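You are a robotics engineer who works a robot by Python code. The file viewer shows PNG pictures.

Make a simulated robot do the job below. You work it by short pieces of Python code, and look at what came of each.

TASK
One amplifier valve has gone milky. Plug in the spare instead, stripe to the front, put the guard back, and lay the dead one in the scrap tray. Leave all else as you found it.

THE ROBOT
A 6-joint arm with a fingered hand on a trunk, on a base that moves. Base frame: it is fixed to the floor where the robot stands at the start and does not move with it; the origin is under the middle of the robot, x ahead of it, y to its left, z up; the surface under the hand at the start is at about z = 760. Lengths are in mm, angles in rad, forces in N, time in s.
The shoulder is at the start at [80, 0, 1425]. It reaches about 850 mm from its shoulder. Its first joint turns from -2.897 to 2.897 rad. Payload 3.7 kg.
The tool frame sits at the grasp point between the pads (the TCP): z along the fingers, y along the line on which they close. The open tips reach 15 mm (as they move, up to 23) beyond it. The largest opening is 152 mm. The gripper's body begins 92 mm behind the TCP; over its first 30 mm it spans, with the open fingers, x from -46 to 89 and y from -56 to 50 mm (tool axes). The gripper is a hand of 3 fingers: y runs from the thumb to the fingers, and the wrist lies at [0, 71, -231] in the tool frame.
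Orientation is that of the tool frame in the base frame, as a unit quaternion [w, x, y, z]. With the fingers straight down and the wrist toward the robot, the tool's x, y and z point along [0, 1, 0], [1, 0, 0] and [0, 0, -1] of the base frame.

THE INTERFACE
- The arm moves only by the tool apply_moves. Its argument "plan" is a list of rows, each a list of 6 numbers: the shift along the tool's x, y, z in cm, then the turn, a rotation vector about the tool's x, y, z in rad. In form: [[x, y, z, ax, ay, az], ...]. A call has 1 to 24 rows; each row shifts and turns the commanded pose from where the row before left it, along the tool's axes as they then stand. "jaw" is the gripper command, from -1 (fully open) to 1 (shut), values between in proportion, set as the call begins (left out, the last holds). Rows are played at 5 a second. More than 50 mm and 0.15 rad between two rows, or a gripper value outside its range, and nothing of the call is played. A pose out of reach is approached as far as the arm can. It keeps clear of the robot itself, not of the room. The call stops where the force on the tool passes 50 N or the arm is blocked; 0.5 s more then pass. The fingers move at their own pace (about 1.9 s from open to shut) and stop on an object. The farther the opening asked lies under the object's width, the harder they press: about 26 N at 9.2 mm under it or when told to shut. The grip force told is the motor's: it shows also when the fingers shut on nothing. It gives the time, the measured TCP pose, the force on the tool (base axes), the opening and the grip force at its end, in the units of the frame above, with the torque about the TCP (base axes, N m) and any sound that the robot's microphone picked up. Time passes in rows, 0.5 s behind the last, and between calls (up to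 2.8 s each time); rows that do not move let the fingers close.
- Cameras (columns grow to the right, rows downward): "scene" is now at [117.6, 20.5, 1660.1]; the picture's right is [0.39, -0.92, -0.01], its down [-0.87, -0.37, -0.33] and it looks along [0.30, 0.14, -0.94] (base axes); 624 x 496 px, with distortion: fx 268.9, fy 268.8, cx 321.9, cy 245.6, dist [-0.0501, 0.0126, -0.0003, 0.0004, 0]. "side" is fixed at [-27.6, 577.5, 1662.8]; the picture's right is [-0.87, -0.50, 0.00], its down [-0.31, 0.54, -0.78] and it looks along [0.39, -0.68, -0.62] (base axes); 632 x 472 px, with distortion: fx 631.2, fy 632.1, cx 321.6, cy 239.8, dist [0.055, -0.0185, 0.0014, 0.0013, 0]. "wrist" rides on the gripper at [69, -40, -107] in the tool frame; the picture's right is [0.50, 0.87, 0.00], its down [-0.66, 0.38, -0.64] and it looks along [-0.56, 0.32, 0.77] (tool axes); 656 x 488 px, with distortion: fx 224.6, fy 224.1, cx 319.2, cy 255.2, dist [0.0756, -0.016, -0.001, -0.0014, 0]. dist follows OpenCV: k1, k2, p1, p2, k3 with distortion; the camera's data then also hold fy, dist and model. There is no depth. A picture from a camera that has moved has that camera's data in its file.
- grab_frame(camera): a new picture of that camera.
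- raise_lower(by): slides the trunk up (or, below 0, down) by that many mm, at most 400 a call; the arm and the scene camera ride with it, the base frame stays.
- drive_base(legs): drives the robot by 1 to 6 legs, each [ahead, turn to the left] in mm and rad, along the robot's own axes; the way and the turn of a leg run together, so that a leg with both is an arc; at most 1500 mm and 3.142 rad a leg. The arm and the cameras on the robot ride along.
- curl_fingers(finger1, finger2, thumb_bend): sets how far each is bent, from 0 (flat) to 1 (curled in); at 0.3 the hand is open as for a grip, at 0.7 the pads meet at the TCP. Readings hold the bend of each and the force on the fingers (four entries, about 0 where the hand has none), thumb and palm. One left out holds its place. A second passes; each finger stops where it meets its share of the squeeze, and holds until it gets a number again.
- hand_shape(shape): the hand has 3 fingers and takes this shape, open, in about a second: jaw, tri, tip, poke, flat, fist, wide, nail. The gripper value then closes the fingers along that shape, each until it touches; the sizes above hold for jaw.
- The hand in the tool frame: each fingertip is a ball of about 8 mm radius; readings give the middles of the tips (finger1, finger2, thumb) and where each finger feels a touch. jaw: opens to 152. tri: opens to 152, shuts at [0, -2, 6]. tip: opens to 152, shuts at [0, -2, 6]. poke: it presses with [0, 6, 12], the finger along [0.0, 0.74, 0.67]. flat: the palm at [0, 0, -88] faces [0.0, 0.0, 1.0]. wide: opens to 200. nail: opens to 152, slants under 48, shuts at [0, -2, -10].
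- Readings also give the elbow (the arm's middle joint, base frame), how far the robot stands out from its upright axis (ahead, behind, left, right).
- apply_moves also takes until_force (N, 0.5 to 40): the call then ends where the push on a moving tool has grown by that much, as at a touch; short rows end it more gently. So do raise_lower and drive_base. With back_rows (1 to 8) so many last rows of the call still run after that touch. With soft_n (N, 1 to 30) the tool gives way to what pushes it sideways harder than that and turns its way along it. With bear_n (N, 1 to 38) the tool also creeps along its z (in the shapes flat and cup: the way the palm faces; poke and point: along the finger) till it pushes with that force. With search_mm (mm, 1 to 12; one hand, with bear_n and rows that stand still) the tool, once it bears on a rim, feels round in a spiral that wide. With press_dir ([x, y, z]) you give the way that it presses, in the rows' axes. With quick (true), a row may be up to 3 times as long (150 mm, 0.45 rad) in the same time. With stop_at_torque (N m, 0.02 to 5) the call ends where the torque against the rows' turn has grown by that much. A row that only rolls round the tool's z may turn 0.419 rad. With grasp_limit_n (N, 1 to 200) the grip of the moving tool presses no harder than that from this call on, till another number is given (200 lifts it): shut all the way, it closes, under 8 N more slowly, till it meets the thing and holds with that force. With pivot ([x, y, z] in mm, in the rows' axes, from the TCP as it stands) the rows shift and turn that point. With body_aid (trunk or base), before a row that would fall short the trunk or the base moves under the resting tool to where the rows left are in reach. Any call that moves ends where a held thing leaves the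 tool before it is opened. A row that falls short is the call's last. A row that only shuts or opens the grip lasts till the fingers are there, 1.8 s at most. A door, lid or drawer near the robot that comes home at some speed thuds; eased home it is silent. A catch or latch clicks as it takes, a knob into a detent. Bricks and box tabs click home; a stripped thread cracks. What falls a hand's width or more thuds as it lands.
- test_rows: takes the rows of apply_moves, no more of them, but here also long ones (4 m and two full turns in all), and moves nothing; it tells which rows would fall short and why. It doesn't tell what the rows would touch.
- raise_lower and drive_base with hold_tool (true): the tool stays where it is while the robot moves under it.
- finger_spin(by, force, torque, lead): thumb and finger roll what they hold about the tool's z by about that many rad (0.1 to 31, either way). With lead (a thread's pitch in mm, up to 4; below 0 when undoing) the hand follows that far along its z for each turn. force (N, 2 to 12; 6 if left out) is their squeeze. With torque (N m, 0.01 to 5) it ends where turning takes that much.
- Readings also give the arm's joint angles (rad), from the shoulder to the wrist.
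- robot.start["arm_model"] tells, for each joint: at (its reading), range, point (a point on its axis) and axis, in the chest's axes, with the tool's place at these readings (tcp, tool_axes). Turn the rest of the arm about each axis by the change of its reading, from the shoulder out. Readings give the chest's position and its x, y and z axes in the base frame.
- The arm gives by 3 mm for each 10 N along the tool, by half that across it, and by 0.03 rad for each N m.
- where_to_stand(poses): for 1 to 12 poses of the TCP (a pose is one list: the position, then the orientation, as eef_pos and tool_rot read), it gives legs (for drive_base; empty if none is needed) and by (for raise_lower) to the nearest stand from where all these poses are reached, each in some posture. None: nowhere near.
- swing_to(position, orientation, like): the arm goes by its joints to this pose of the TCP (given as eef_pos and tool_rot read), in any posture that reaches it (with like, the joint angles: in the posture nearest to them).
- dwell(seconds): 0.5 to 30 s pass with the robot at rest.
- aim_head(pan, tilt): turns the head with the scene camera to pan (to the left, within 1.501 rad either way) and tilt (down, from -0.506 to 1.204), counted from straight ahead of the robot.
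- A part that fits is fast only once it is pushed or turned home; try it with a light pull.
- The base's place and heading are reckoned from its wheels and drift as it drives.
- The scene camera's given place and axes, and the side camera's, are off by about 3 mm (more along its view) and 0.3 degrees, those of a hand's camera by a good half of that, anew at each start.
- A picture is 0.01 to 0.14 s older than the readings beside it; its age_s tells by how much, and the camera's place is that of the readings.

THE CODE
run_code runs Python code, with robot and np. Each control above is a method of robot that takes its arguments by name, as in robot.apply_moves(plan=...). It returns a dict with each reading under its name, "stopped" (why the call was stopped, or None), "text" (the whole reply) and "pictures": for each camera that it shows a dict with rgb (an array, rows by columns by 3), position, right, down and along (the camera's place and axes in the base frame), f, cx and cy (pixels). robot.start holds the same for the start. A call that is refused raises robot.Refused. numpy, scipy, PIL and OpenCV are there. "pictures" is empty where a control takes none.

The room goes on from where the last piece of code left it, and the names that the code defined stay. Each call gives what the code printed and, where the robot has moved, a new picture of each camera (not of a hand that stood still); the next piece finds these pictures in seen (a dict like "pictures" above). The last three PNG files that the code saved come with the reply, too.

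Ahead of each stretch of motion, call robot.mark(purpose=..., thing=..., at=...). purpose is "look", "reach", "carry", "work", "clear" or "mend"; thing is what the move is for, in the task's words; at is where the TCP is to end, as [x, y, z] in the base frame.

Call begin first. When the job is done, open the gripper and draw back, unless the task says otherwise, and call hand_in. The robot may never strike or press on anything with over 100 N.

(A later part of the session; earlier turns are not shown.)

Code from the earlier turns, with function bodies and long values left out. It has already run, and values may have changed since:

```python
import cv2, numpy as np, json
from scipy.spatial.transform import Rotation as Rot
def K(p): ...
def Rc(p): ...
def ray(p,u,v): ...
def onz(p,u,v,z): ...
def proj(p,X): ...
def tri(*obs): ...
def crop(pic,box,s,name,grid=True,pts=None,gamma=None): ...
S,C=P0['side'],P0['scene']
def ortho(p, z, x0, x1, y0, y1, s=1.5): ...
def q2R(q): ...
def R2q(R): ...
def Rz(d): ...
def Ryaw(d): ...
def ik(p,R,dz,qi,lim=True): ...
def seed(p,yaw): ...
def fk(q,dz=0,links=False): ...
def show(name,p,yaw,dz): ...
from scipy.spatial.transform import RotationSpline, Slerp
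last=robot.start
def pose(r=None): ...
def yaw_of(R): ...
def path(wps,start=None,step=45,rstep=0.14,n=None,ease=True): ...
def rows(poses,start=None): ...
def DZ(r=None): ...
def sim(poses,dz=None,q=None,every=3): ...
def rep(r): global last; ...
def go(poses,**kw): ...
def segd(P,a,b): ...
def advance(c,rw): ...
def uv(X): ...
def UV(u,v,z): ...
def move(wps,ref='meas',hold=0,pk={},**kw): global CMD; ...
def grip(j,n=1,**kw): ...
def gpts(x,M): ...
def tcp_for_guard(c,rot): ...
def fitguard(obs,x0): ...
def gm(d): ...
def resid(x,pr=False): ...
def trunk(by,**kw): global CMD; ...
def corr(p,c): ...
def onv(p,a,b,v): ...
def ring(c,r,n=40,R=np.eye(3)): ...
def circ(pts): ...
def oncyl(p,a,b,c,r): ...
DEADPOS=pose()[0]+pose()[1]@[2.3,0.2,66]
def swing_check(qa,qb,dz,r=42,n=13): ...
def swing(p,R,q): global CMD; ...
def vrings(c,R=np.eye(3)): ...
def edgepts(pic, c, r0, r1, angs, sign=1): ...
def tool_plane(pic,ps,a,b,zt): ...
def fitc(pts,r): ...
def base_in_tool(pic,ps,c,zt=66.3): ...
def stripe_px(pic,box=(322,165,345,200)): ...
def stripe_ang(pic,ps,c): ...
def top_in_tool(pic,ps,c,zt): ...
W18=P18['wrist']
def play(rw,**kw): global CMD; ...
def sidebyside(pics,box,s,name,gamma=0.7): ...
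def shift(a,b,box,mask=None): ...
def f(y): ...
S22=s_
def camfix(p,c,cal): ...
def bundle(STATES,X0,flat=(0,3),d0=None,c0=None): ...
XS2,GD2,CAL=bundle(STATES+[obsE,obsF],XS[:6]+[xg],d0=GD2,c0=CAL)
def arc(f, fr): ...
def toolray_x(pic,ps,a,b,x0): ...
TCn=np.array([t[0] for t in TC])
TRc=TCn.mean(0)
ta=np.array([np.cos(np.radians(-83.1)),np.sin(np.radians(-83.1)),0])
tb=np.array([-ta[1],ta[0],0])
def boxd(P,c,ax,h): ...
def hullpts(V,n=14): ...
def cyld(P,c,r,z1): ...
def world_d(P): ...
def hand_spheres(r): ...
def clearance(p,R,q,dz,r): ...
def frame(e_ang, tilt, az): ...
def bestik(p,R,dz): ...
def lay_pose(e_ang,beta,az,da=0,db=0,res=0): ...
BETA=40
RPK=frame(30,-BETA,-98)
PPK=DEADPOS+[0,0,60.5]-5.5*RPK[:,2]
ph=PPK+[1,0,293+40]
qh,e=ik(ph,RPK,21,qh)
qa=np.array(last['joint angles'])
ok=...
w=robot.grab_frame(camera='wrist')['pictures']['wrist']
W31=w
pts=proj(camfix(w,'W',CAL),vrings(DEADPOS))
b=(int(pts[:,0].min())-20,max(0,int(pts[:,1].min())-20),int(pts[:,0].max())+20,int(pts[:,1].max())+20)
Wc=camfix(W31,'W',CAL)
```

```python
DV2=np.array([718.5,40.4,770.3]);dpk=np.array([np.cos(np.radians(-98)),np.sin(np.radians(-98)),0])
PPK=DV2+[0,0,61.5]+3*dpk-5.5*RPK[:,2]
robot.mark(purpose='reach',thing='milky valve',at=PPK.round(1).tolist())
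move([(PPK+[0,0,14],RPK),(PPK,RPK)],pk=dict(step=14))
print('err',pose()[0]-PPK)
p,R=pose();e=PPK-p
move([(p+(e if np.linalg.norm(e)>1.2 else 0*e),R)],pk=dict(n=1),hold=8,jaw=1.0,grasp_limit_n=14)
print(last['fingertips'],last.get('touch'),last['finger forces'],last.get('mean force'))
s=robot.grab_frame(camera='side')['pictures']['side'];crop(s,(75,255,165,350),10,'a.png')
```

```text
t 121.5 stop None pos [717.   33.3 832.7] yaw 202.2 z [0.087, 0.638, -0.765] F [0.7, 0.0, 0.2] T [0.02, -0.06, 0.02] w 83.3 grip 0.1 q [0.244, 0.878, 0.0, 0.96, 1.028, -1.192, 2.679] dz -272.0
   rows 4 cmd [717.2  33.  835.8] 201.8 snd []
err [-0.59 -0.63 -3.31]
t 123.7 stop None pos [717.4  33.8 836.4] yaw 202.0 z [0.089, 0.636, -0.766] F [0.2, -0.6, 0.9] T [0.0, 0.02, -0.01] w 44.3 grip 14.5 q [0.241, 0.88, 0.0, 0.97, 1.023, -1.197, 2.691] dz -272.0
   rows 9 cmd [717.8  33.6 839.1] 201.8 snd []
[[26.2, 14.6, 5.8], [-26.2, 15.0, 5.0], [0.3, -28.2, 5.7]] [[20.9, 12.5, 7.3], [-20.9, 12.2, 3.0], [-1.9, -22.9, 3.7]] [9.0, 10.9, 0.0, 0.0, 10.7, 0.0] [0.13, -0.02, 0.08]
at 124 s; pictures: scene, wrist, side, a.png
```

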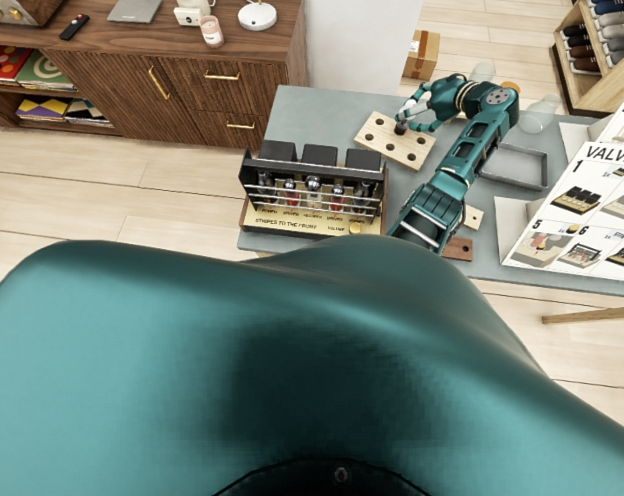

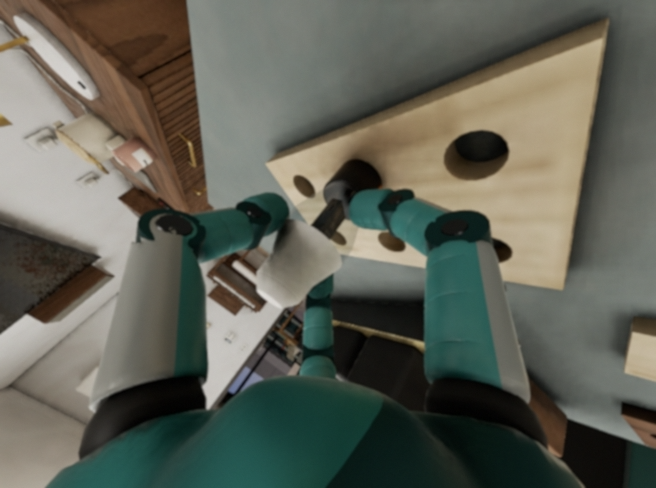

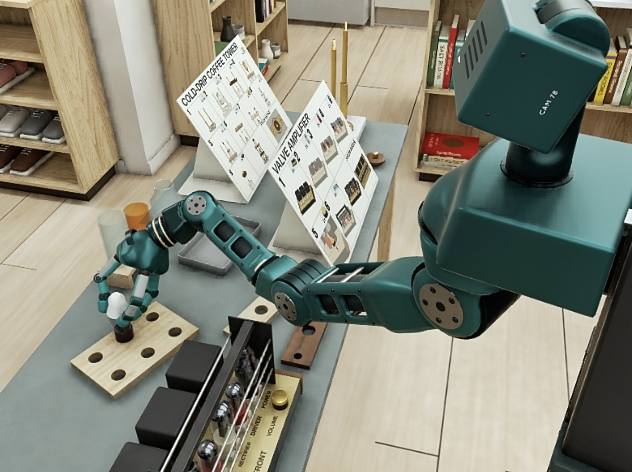

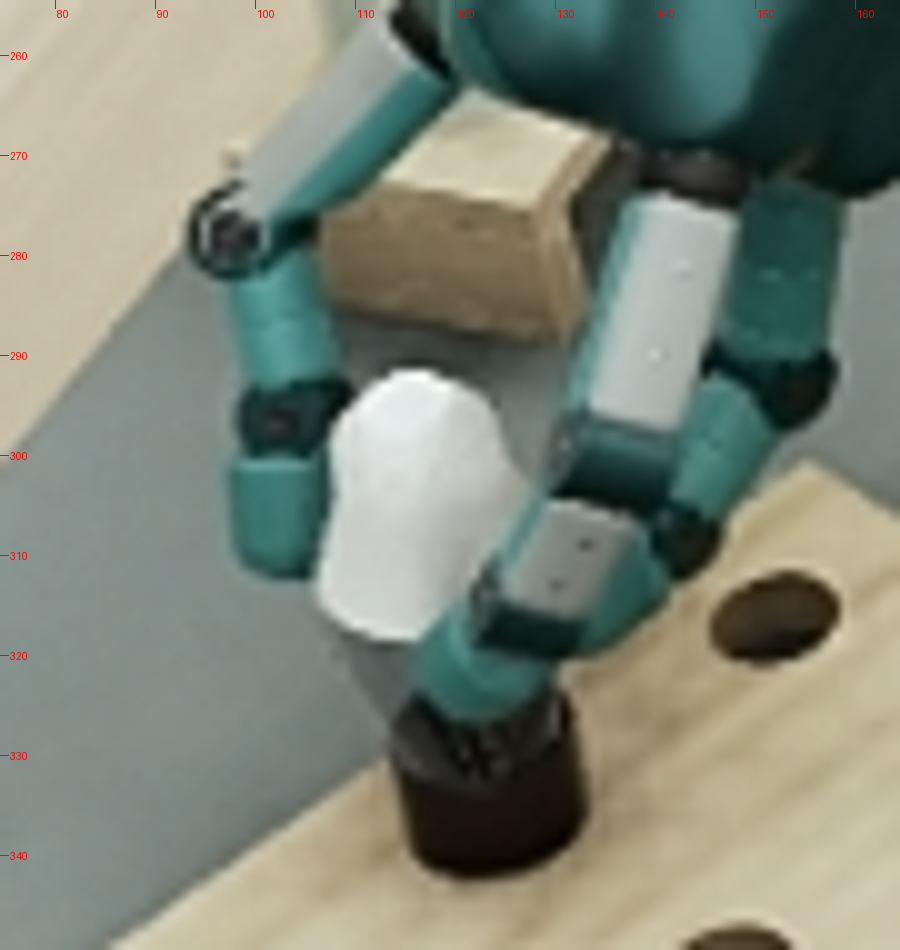

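```python
P32=dict(seen);p,R=pose()
vb_t=R.T@(DV2-p);va_t=R.T@np.array([0,0,1.])   # base centre and up-axis of the valve in the tool frame
def valve_sph(p,R,vb=None,va=None):
    vb=vb_t if vb is None else vb;va=va_t if va is None else va
    hs=[(-6,11),(10,17),(25,17),(45,20),(64,22.5),(92,15)];return np.array([p+R@(vb+va*h) for h,_ in hs]),np.array([r for _,r in hs])
RL=frame(30,84.5-BETA-3,-70)
ax=RL@va_t;print('valve axis when laid',ax)
sh=np.r_[TRc[:2],760+22.5+3]-22*ta+4*tb
PL=sh-RL@(vb_t+va_t*62);print(PL)
q,e=ik(PL,RL,DZ(),[0.3,0.8,0,1,0.2,-1,1.5]);print(q,e,clearance(PL,RL,q,DZ(),35))
V,rad=valve_sph(PL,RL);print({k:round(float((v-rad).min()),1) for k,v in world_d(V).items()})
sl=Slerp([0,1],Rot.from_matrix([R,RL]))
wps=[(p+[0,0,26],R),(p+[-2,-18,52],sl([0.08]).as_matrix()[0]),(np.array([712,-130,885.]),sl([0.5]).as_matrix()[0]),(PL+[0,6,62],sl([0.95]).as_matrix()[0]),(PL+[0,0,28],RL)]
ps=path(wps,step=22,rstep=0.1);print(len(ps))
qq=np.array(last['joint angles'])
for i,(a,b) in enumerate(ps):
    qq,e=ik(a,b,DZ(),qq);V,rad=valve_sph(a,b)
    if i%2==0 or i==len(ps)-1: print(i,a.round(),qq,round(e,1),clearance(a,b,qq,DZ(),30),'valve',min(round(float((v-rad).min())) for v in world_d(V).values()))
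print(robot.test_rows(plan=rows(ps+[(PL,RL)])[:24])['text'].split('\n')[0])
```

```text
valve axis when laid [-0.34  0.93  0.15]
[ 737.78 -258.4   792.72]
[ 0.29  0.93  0.    0.86  0.14 -1.12  1.74] 1.9062694616207025e-13 {'table': 7, 'sheet': 47, 'rim': 5, 'glass': 54, 'amp': 47, 'rack': 113}
{'table': 0.8, 'sheet': 91.3, 'rim': 21.2, 'glass': 98.4, 'amp': 303.2, 'rack': 154.5}
19
0 [717.  34. 847.] [ 0.24  0.88  0.    1.01  1.01 -1.22  2.73] 0.0 {'table': 54, 'sheet': 85, 'rim': 147, 'glass': 41, 'amp': 30, 'rack': 43} valve -7
2 [716.  20. 887.] [ 0.24  0.94  0.    1.1   0.92 -1.33  2.79] 0.0 {'table': 95, 'sheet': 90, 'rim': 166, 'glass': 55, 'amp': 34, 'rack': 84} valve 32
4 [714. -19. 888.] [ 0.26  0.98  0.    1.1   0.81 -1.42  2.68] 0.0 {'table': 101, 'sheet': 91, 'rim': 150, 'glass': 67, 'amp': 45, 'rack': 90} valve 35
6 [713. -63. 887.] [ 0.28  1.02  0.    1.08  0.72 -1.49  2.56] 0.0 {'table': 105, 'sheet': 86, 'rim': 130, 'glass': 79, 'amp': 57, 'rack': 98} valve 44
8 [ 712. -107.  886.] [ 0.3   1.04  0.    1.07  0.63 -1.53  2.42] 0.0 {'table': 109, 'sheet': 81, 'rim': 104, 'glass': 69, 'amp': 67, 'rack': 105} valve 52
10 [ 713. -149.  884.] [ 0.31  1.05  0.    1.07  0.52 -1.55  2.26] 0.0 {'table': 105, 'sheet': 79, 'rim': 93, 'glass': 65, 'amp': 71, 'rack': 117} valve 37
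12 [ 722. -192.  878.] [ 0.32  1.06  0.    1.01  0.41 -1.5   2.09] 0.0 {'table': 98, 'sheet': 73, 'rim': 78, 'glass': 65, 'amp': 75, 'rack': 138} valve 54
14 [ 733. -231.  869.] [ 0.32  1.06  0.    0.95  0.29 -1.41  1.93] 0.0 {'table': 86, 'sheet': 65, 'rim': 69, 'glass': 73, 'amp': 74, 'rack': 156} valve 58
16 [ 738. -253.  853.] [ 0.3   1.    0.    0.97  0.17 -1.31  1.8 ] 0.0 {'table': 69, 'sheet': 63, 'rim': 56, 'glass': 71, 'amp': 58, 'rack': 148} valve 51
18 [ 738. -258.  821.] [ 0.29  0.94  0.    0.94  0.13 -1.21  1.75] 0.0 {'table': 37, 'sheet': 55, 'rim': 29, 'glass': 69, 'amp': 48, 'rack': 130} valve 29
every row is in reach
at 124 s; pictures: scene, wrist, side
```

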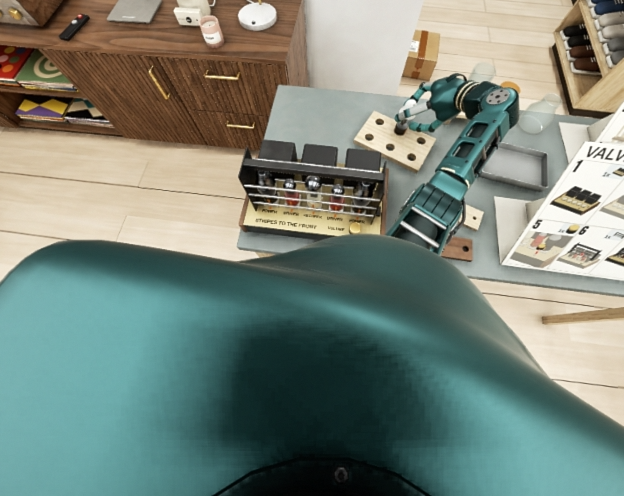

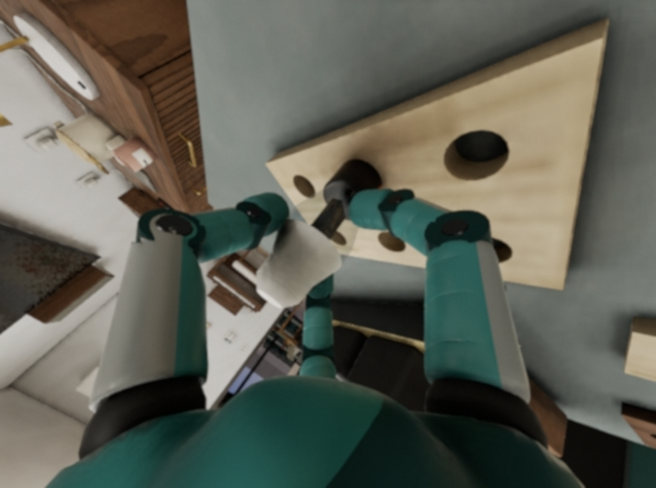

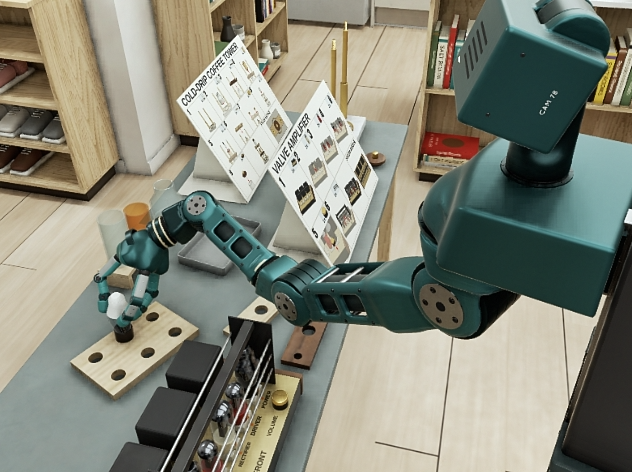

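```python
p,R=pose()
ps0=[(p+[0,0,h],R) for h in (5,13,24)]
ps=ps0+path([(p+[0,-1,36],R)]+wps[1:],start=ps0[-1],step=22,rstep=0.1)
rw=rows(ps);print(len(rw));t=robot.test_rows(plan=rw)['text'];print(t.split('\n')[0])
robot.mark(purpose='carry',thing='milky valve',at=PL.round(1).tolist())
if 'would fall short' not in t:
    play(rw);print(last['fingertips'],last.get('touch'),last['finger forces'])
    w=robot.grab_frame(camera='wrist')['pictures']['wrist'];s=robot.grab_frame(camera='side')['pictures']['side']
    sidebyside([P32['wrist'],w],(245,145,395,315),4,'a.png');crop(s,(150,170,280,290),8,'b.png')
```

```text
21
every row is in reach
t 128.4 stop None pos [ 735.7 -259.   823. ] yaw 229.8 z [0.219, -0.627, -0.748] F [-0.8, -0.3, -0.2] T [-0.01, -0.03, -0.02] w 44.1 grip 13.6 q [0.29, 0.949, 0.0, 0.93, 0.122, -1.208, 1.758] dz -272.0
[[25.2, 13.9, 4.9], [-26.2, 15.0, 5.0], [0.3, -28.2, 5.7]] [[19.8, 11.6, 7.6], [-21.2, 12.6, 3.9], [-1.2, -23.1, 4.2]] [9.9, 11.1, 0.0, 0.0, 10.9, 0.1]
at 128 s; pictures: scene, wrist, side, a.png, b.png
```

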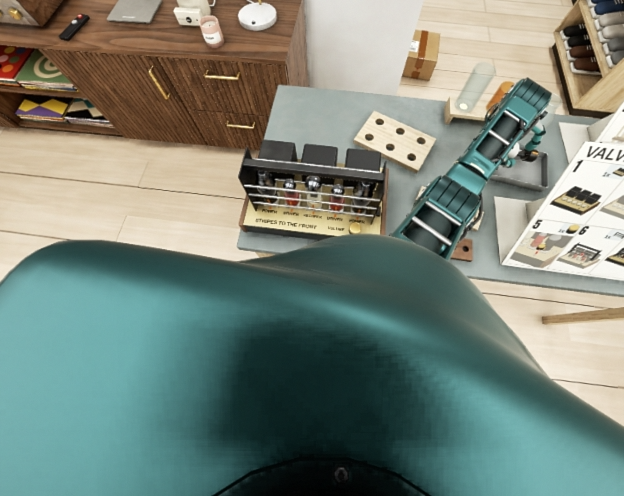

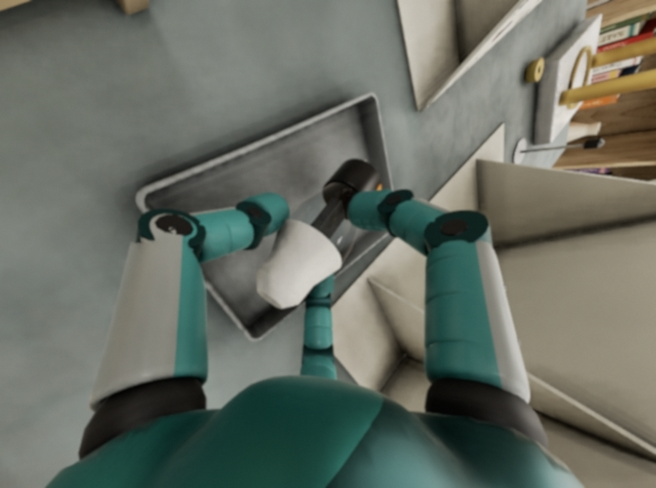

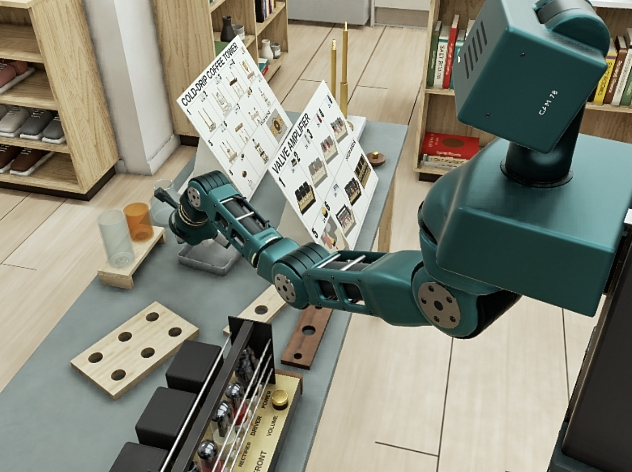

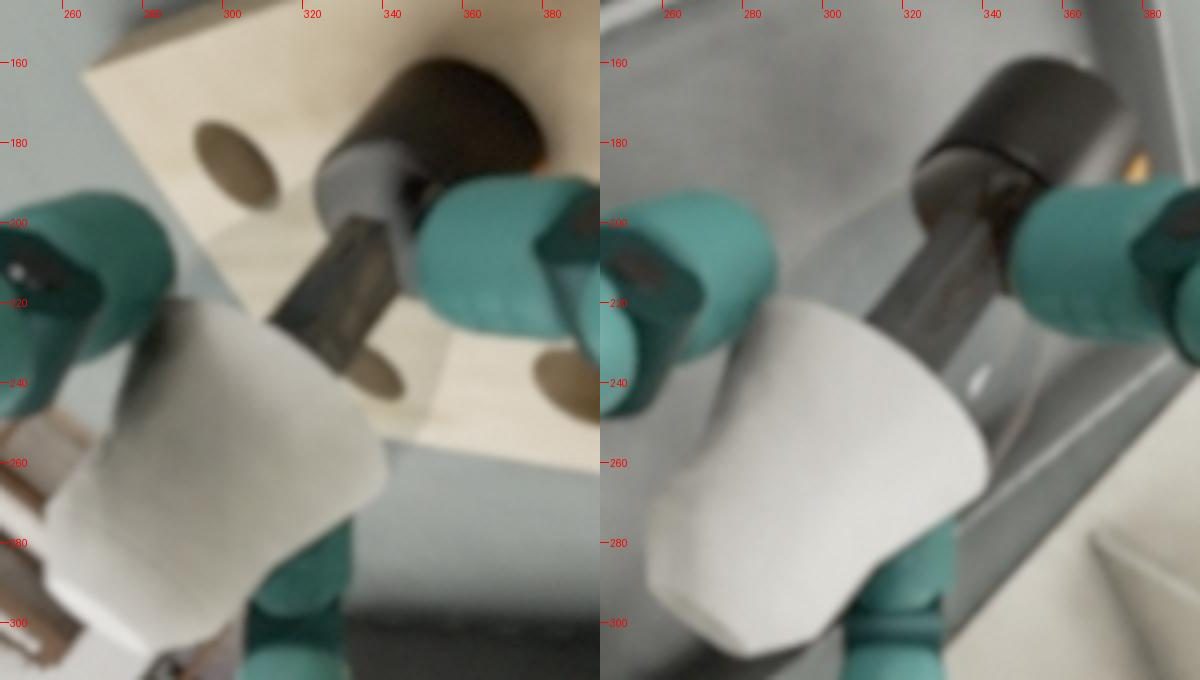

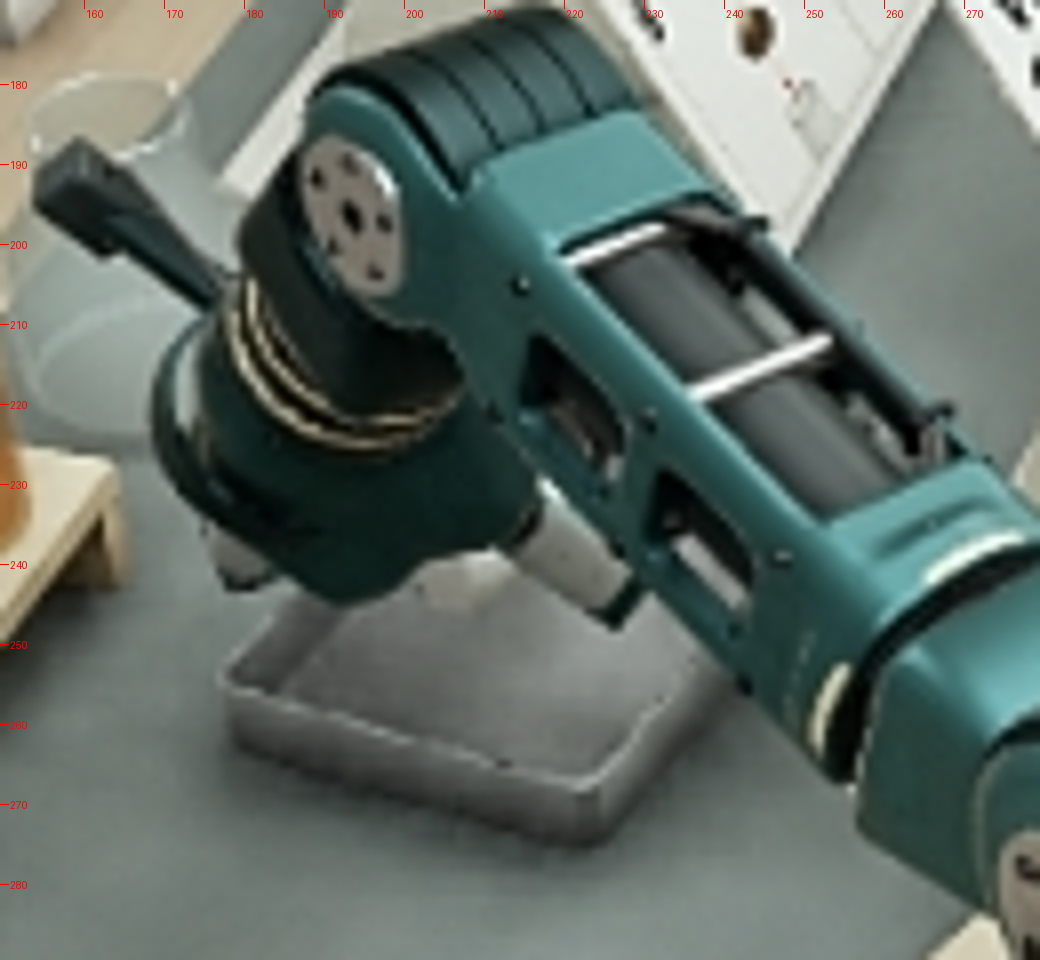

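```python
w=seen['wrist'];Wc=camfix(w,'W',CAL)
print([onz(Wc,*a,781).round().tolist() for a in [(134,191),(375,93),(252,340)]],TCn.round().tolist())
p,R=pose();e=PL-p
ps=[(p+np.r_[e[:2]*f,-h],R) for f,h in [(0.5,6),(1,12),(1,17),(1,21),(1,24),(1,26.5),(1,29),(1,31.5),(1,34),(1,36.5),(1,39)]]
rw=rows(ps);t=robot.test_rows(plan=rw)['text'];print(t.split('\n')[0])
if 'would fall short' not in t:
    play(rw,until_force=2);print(last['fingertips'],last.get('touch'),last['finger forces'])
    p,R=pose();V,rad=valve_sph(p,R);print((V[:,2]-rad).round(1),clearance(p,R,None,0,35))
```

```text
[[786.0, -192.0, 781.0], [806.0, -370.0, 781.0], [670.0, -205.0, 781.0]] [[786.0, -189.0, 780.0], [668.0, -204.0, 779.0], [691.0, -379.0, 781.0], [805.0, -362.0, 783.0]]
every row is in reach
t 130.6 stop stopped in row 8: the force on the tool changed by as much as was asked; the commanded pose now lies on the row's line, as far along as the tool got pos [ 738.1 -257.8  794.4] yaw 229.7 z [0.219, -0.626, -0.749] F [-0.1, 0.2, 2.0] T [-0.14, -0.05, 0.04] w 44.3 grip 14.0 q [0.286, 0.941, 0.0, 0.841, 0.127, -1.112, 1.749] dz -271.0
[[24.4, 14.5, 4.5], [-26.2, 14.0, 5.8], [0.3, -28.2, 5.7]] [[21.2, 12.3, 7.6], [-21.2, 12.1, 4.8], [-1.3, -23.0, 4.2]] [12.7, 11.3, 0.1, 0.0, 10.8, 0.0]
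[766.1 762.5 764.7 764.7 765.  776.6] {'table': 9, 'sheet': 49, 'rim': 6, 'glass': 54, 'amp': 182, 'rack': 114}
at 131 s; pictures: scene, wrist, side
```

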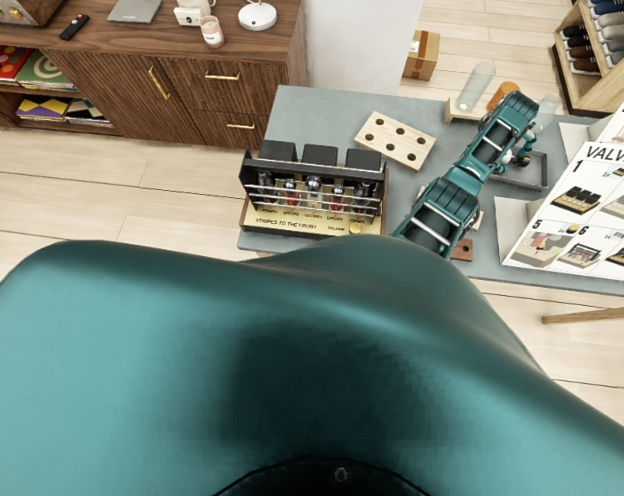

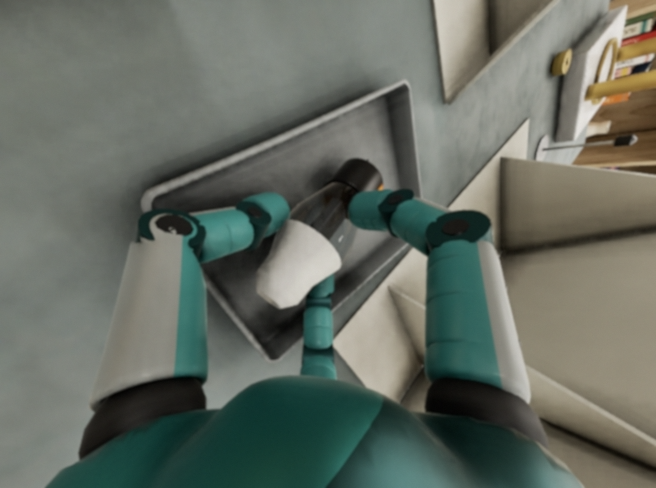

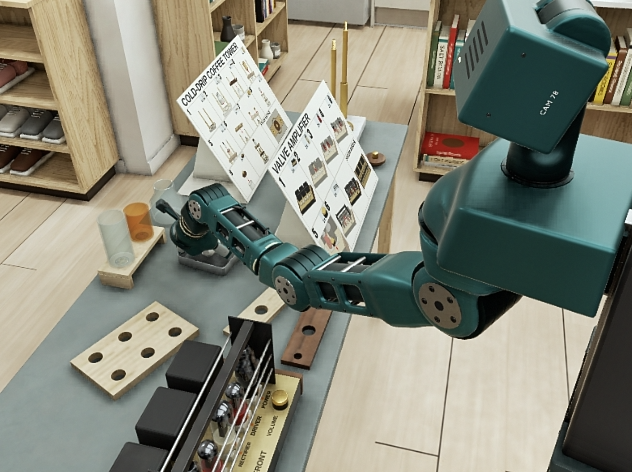

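```python
robot.mark(purpose='clear',thing='milky valve',at=[705,-150,930])
grip(0.24,n=2)
p,R=pose();RE=Slerp([0,1],Rot.from_matrix([RPK,R]))([0.75]).as_matrix()[0]
w1=[(p-14*R[:,2]+[0,0,14],R),(p-30*R[:,2]+[0,0,45],R)];w2=[(np.array([705,-150,930.]),RE)]
a=path(w1,step=14);b=path(w2,start=a[-1],step=28)
qq=np.array(last['joint angles'])
for x_,y_ in b:
    qq,e=ik(x_,y_,DZ(),qq);print(x_.round(),round(e,1),clearance(x_,y_,qq,DZ(),84))
move(w1,pk=dict(step=14))
print(last.get('touch'))
```

```text
t 131.9 stop None pos [ 739.5 -258.3  795.4] yaw 229.8 z [0.218, -0.624, -0.751] F [-1.1, 0.1, 0.2] T [-0.01, -0.02, 0.02] w 58.2 grip 0.0 q [0.288, 0.948, 0.0, 0.833, 0.131, -1.11, 1.749] dz -271.0
   tips [[32.2, 17.8, 6.5], [-31.7, 19.0, 6.0], [1.0, -36.8, 5.4]] [0.0, 0.0, 0.1, 0.0, 0.0, 0.0] []
[ 730. -231.  870.] 0.0 {'table': 69, 'sheet': 38, 'rim': 49, 'glass': 31, 'amp': 40, 'rack': 121}
[ 725. -213.  883.] 0.0 {'table': 83, 'sheet': 56, 'rim': 66, 'glass': 29, 'amp': 40, 'rack': 121}
[ 719. -195.  896.] 0.0 {'table': 98, 'sheet': 75, 'rim': 83, 'glass': 31, 'amp': 41, 'rack': 122}
[ 713. -177.  910.] 0.0 {'table': 113, 'sheet': 94, 'rim': 105, 'glass': 37, 'amp': 43, 'rack': 127}
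[ 708. -159.  923.] 0.0 {'table': 128, 'sheet': 115, 'rim': 128, 'glass': 42, 'amp': 45, 'rack': 135}
[ 705. -150.  930.] 0.0 {'table': 136, 'sheet': 121, 'rim': 140, 'glass': 47, 'amp': 46, 'rack': 140}
t 133.7 stop None pos [ 730.5 -239.2  864. ] yaw 229.9 z [0.227, -0.621, -0.75] F [-0.6, 0.3, -0.3] T [0.01, -0.01, 0.01] w 58.3 grip 0.1 q [0.26, 0.942, 0.0, 1.107, 0.106, -1.368, 1.805] dz -271.0
   rows 7 cmd [ 731.5 -238.9  861.9] 229.7 snd []
None
at 134 s; pictures: scene, wrist, side
```

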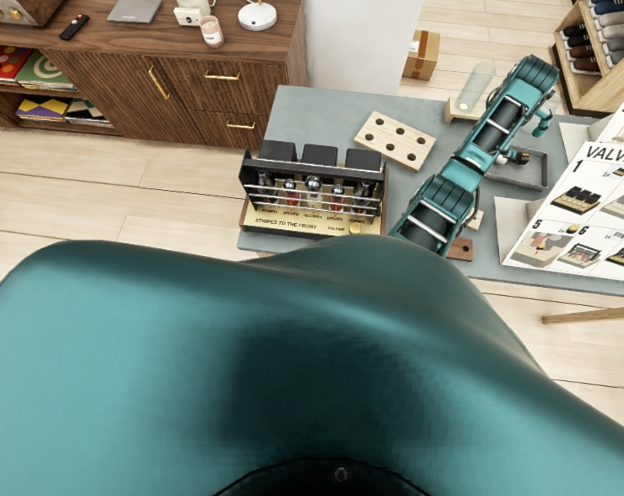

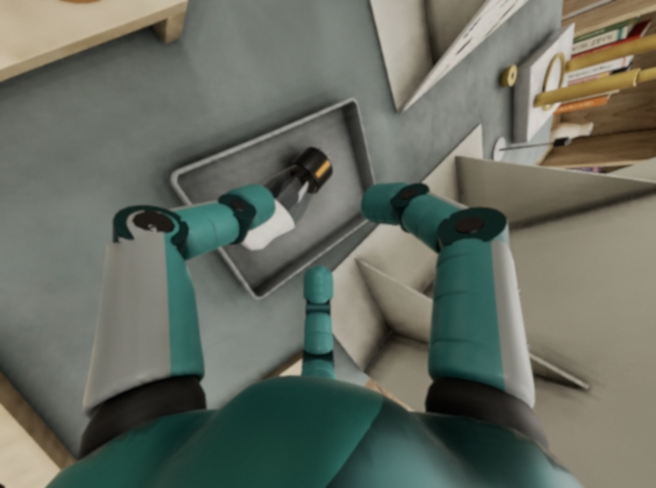

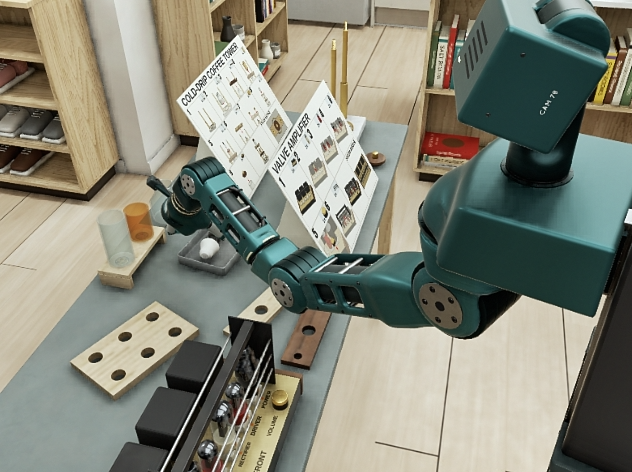

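```python
tg=np.array([700,-150,985.])
b=path([(np.array([722,-212,915.]),pose()[1]),(tg,RE)],step=30);qq=np.array(last['joint angles'])
for x_,y_ in b:
    qq,e=ik(x_,y_,DZ(),qq);print(x_.round(),round(e,1),qq[5].round(2),clearance(x_,y_,qq,DZ(),84))
robot.mark(purpose='clear',thing='milky valve',at=tg.tolist())
move([(np.array([722,-212,915.]),pose()[1]),(tg,RE)],pk=dict(step=30),jaw=-1.0,hold=2)
s=robot.grab_frame(camera='side')['pictures']['side'];w=robot.grab_frame(camera='wrist')['pictures']['wrist'];c=robot.grab_frame(camera='scene')['pictures']['scene']
sidebyside([S,s],(60,180,350,472),2,'a.png',gamma=0.8)
crop(c,(232,130,400,245),8,'b.png',gamma=0.7,grid=False)
for n,bx in dict(rack=(70,345,135,400),tray=(175,250,230,278),knob=(268,386,292,412),amp=(280,365,305,395),guard=(226,313,274,335),glass=(96,205,135,285)).items(): print(n,shift(S,s,bx))
```

```text
[ 729. -234.  876.] 0.0 -1.41 {'table': 74, 'sheet': 34, 'rim': 54, 'glass': 35, 'amp': 38, 'rack': 124}
[ 725. -222.  898.] 0.0 -1.49 {'table': 97, 'sheet': 44, 'rim': 78, 'glass': 34, 'amp': 34, 'rack': 133}
[ 721. -209.  920.] 0.0 -1.57 {'table': 118, 'sheet': 57, 'rim': 100, 'glass': 36, 'amp': 33, 'rack': 141}
[ 716. -194.  940.] 0.0 -1.65 {'table': 140, 'sheet': 76, 'rim': 124, 'glass': 42, 'amp': 44, 'rack': 155}
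[ 710. -177.  959.] 0.0 -1.73 {'table': 161, 'sheet': 96, 'rim': 150, 'glass': 52, 'amp': 55, 'rack': 169}
[ 703. -159.  977.] 0.0 -1.78 {'table': 181, 'sheet': 117, 'rim': 176, 'glass': 70, 'amp': 65, 'rack': 185}
[ 700. -150.  985.] 0.0 -1.81 {'table': 191, 'sheet': 125, 'rim': 190, 'glass': 80, 'amp': 70, 'rack': 193}
t 135.6 stop None pos [ 699.7 -147.6  985.4] yaw 222.2 z [0.129, -0.343, -0.93] F [0.6, -0.4, -0.3] T [0.03, 0.0, 0.01] w 151.8 grip 0.0 q [0.22, 1.145, 0.0, 1.278, 0.295, -1.803, 2.217] dz -271.0
   rows 9 cmd [ 702.3 -148.9  982.6] 222.3 snd []
rack (0.9991, np.float64(0.0), np.float64(0.0))
tray (0.7076, np.float64(0.3), np.float64(-0.1))
knob (0.973, np.float64(0.1), np.float64(0.0))
amp (0.9944, np.float64(0.0), np.float64(0.0))
guard (0.9946, np.float64(-0.2), np.float64(-0.3))
glass (0.9458, np.float64(-0.1), np.float64(0.1))
at 136 s; pictures: scene, wrist, side, a.png, b.png
```

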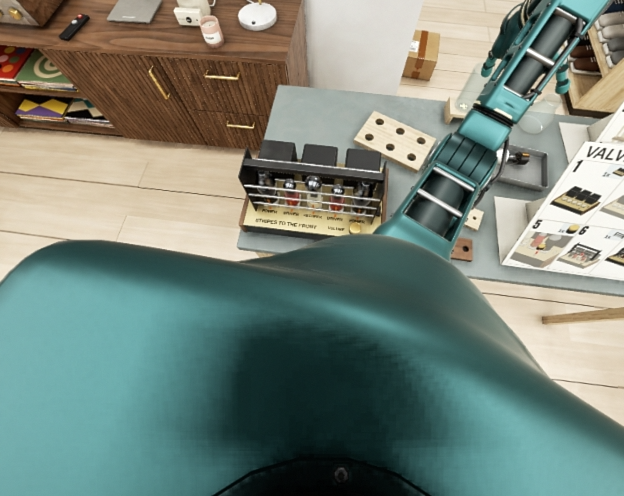

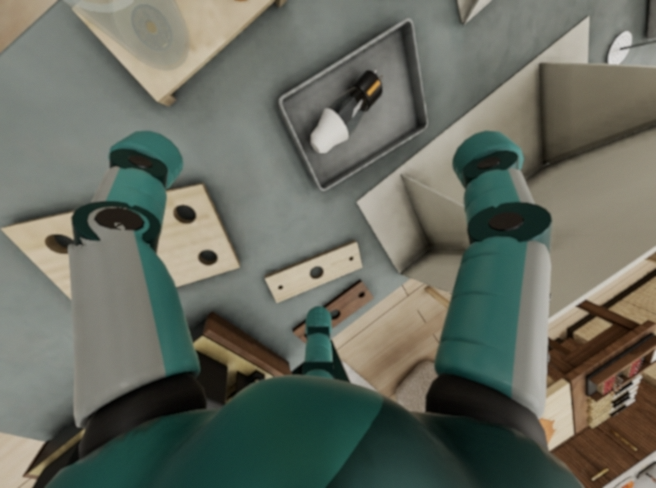

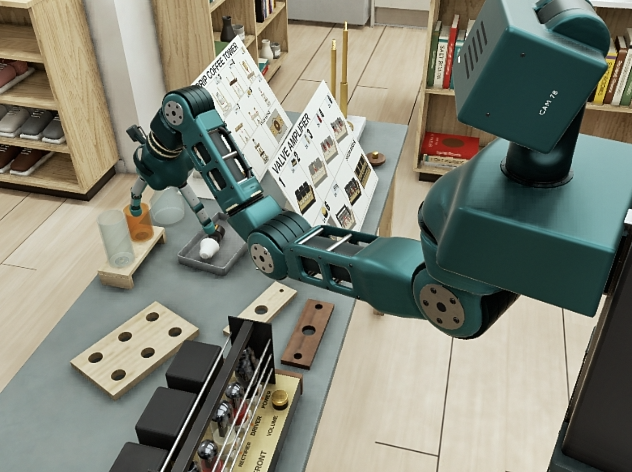

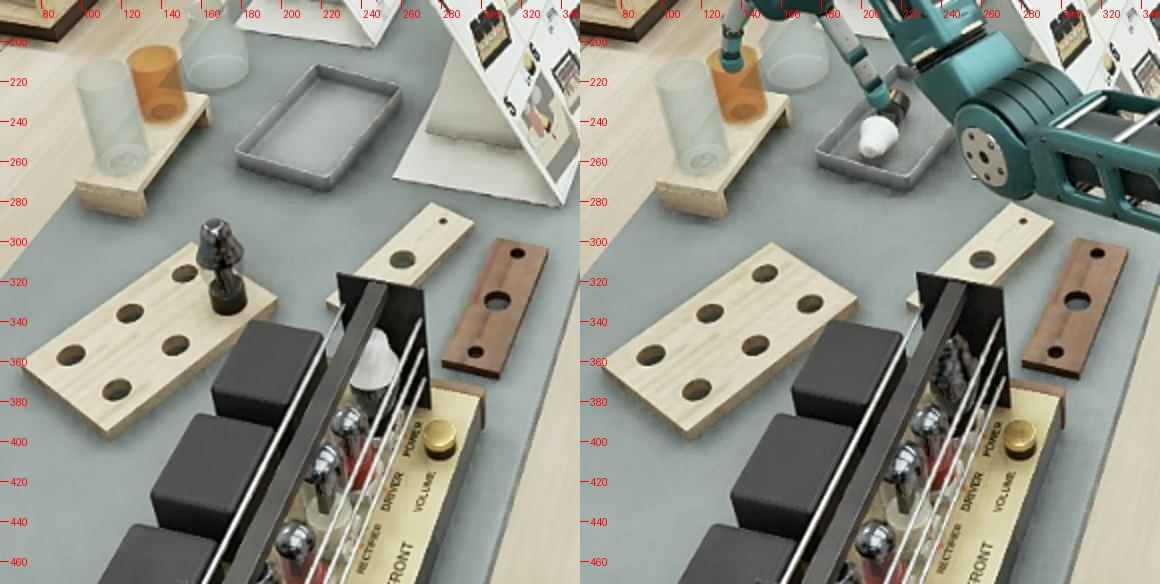

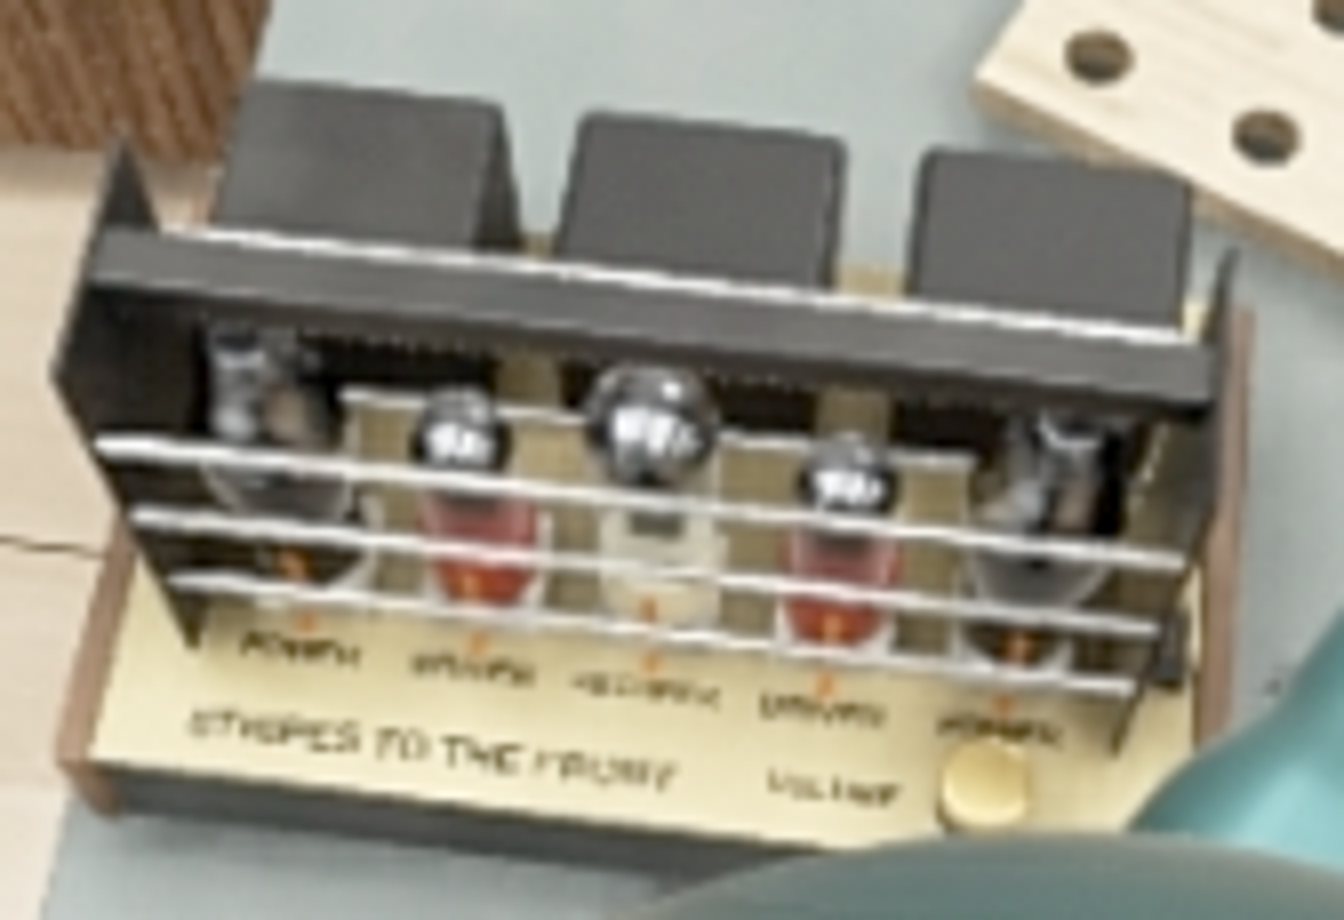

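Request:
hand_in()

```text
Handed in.
```

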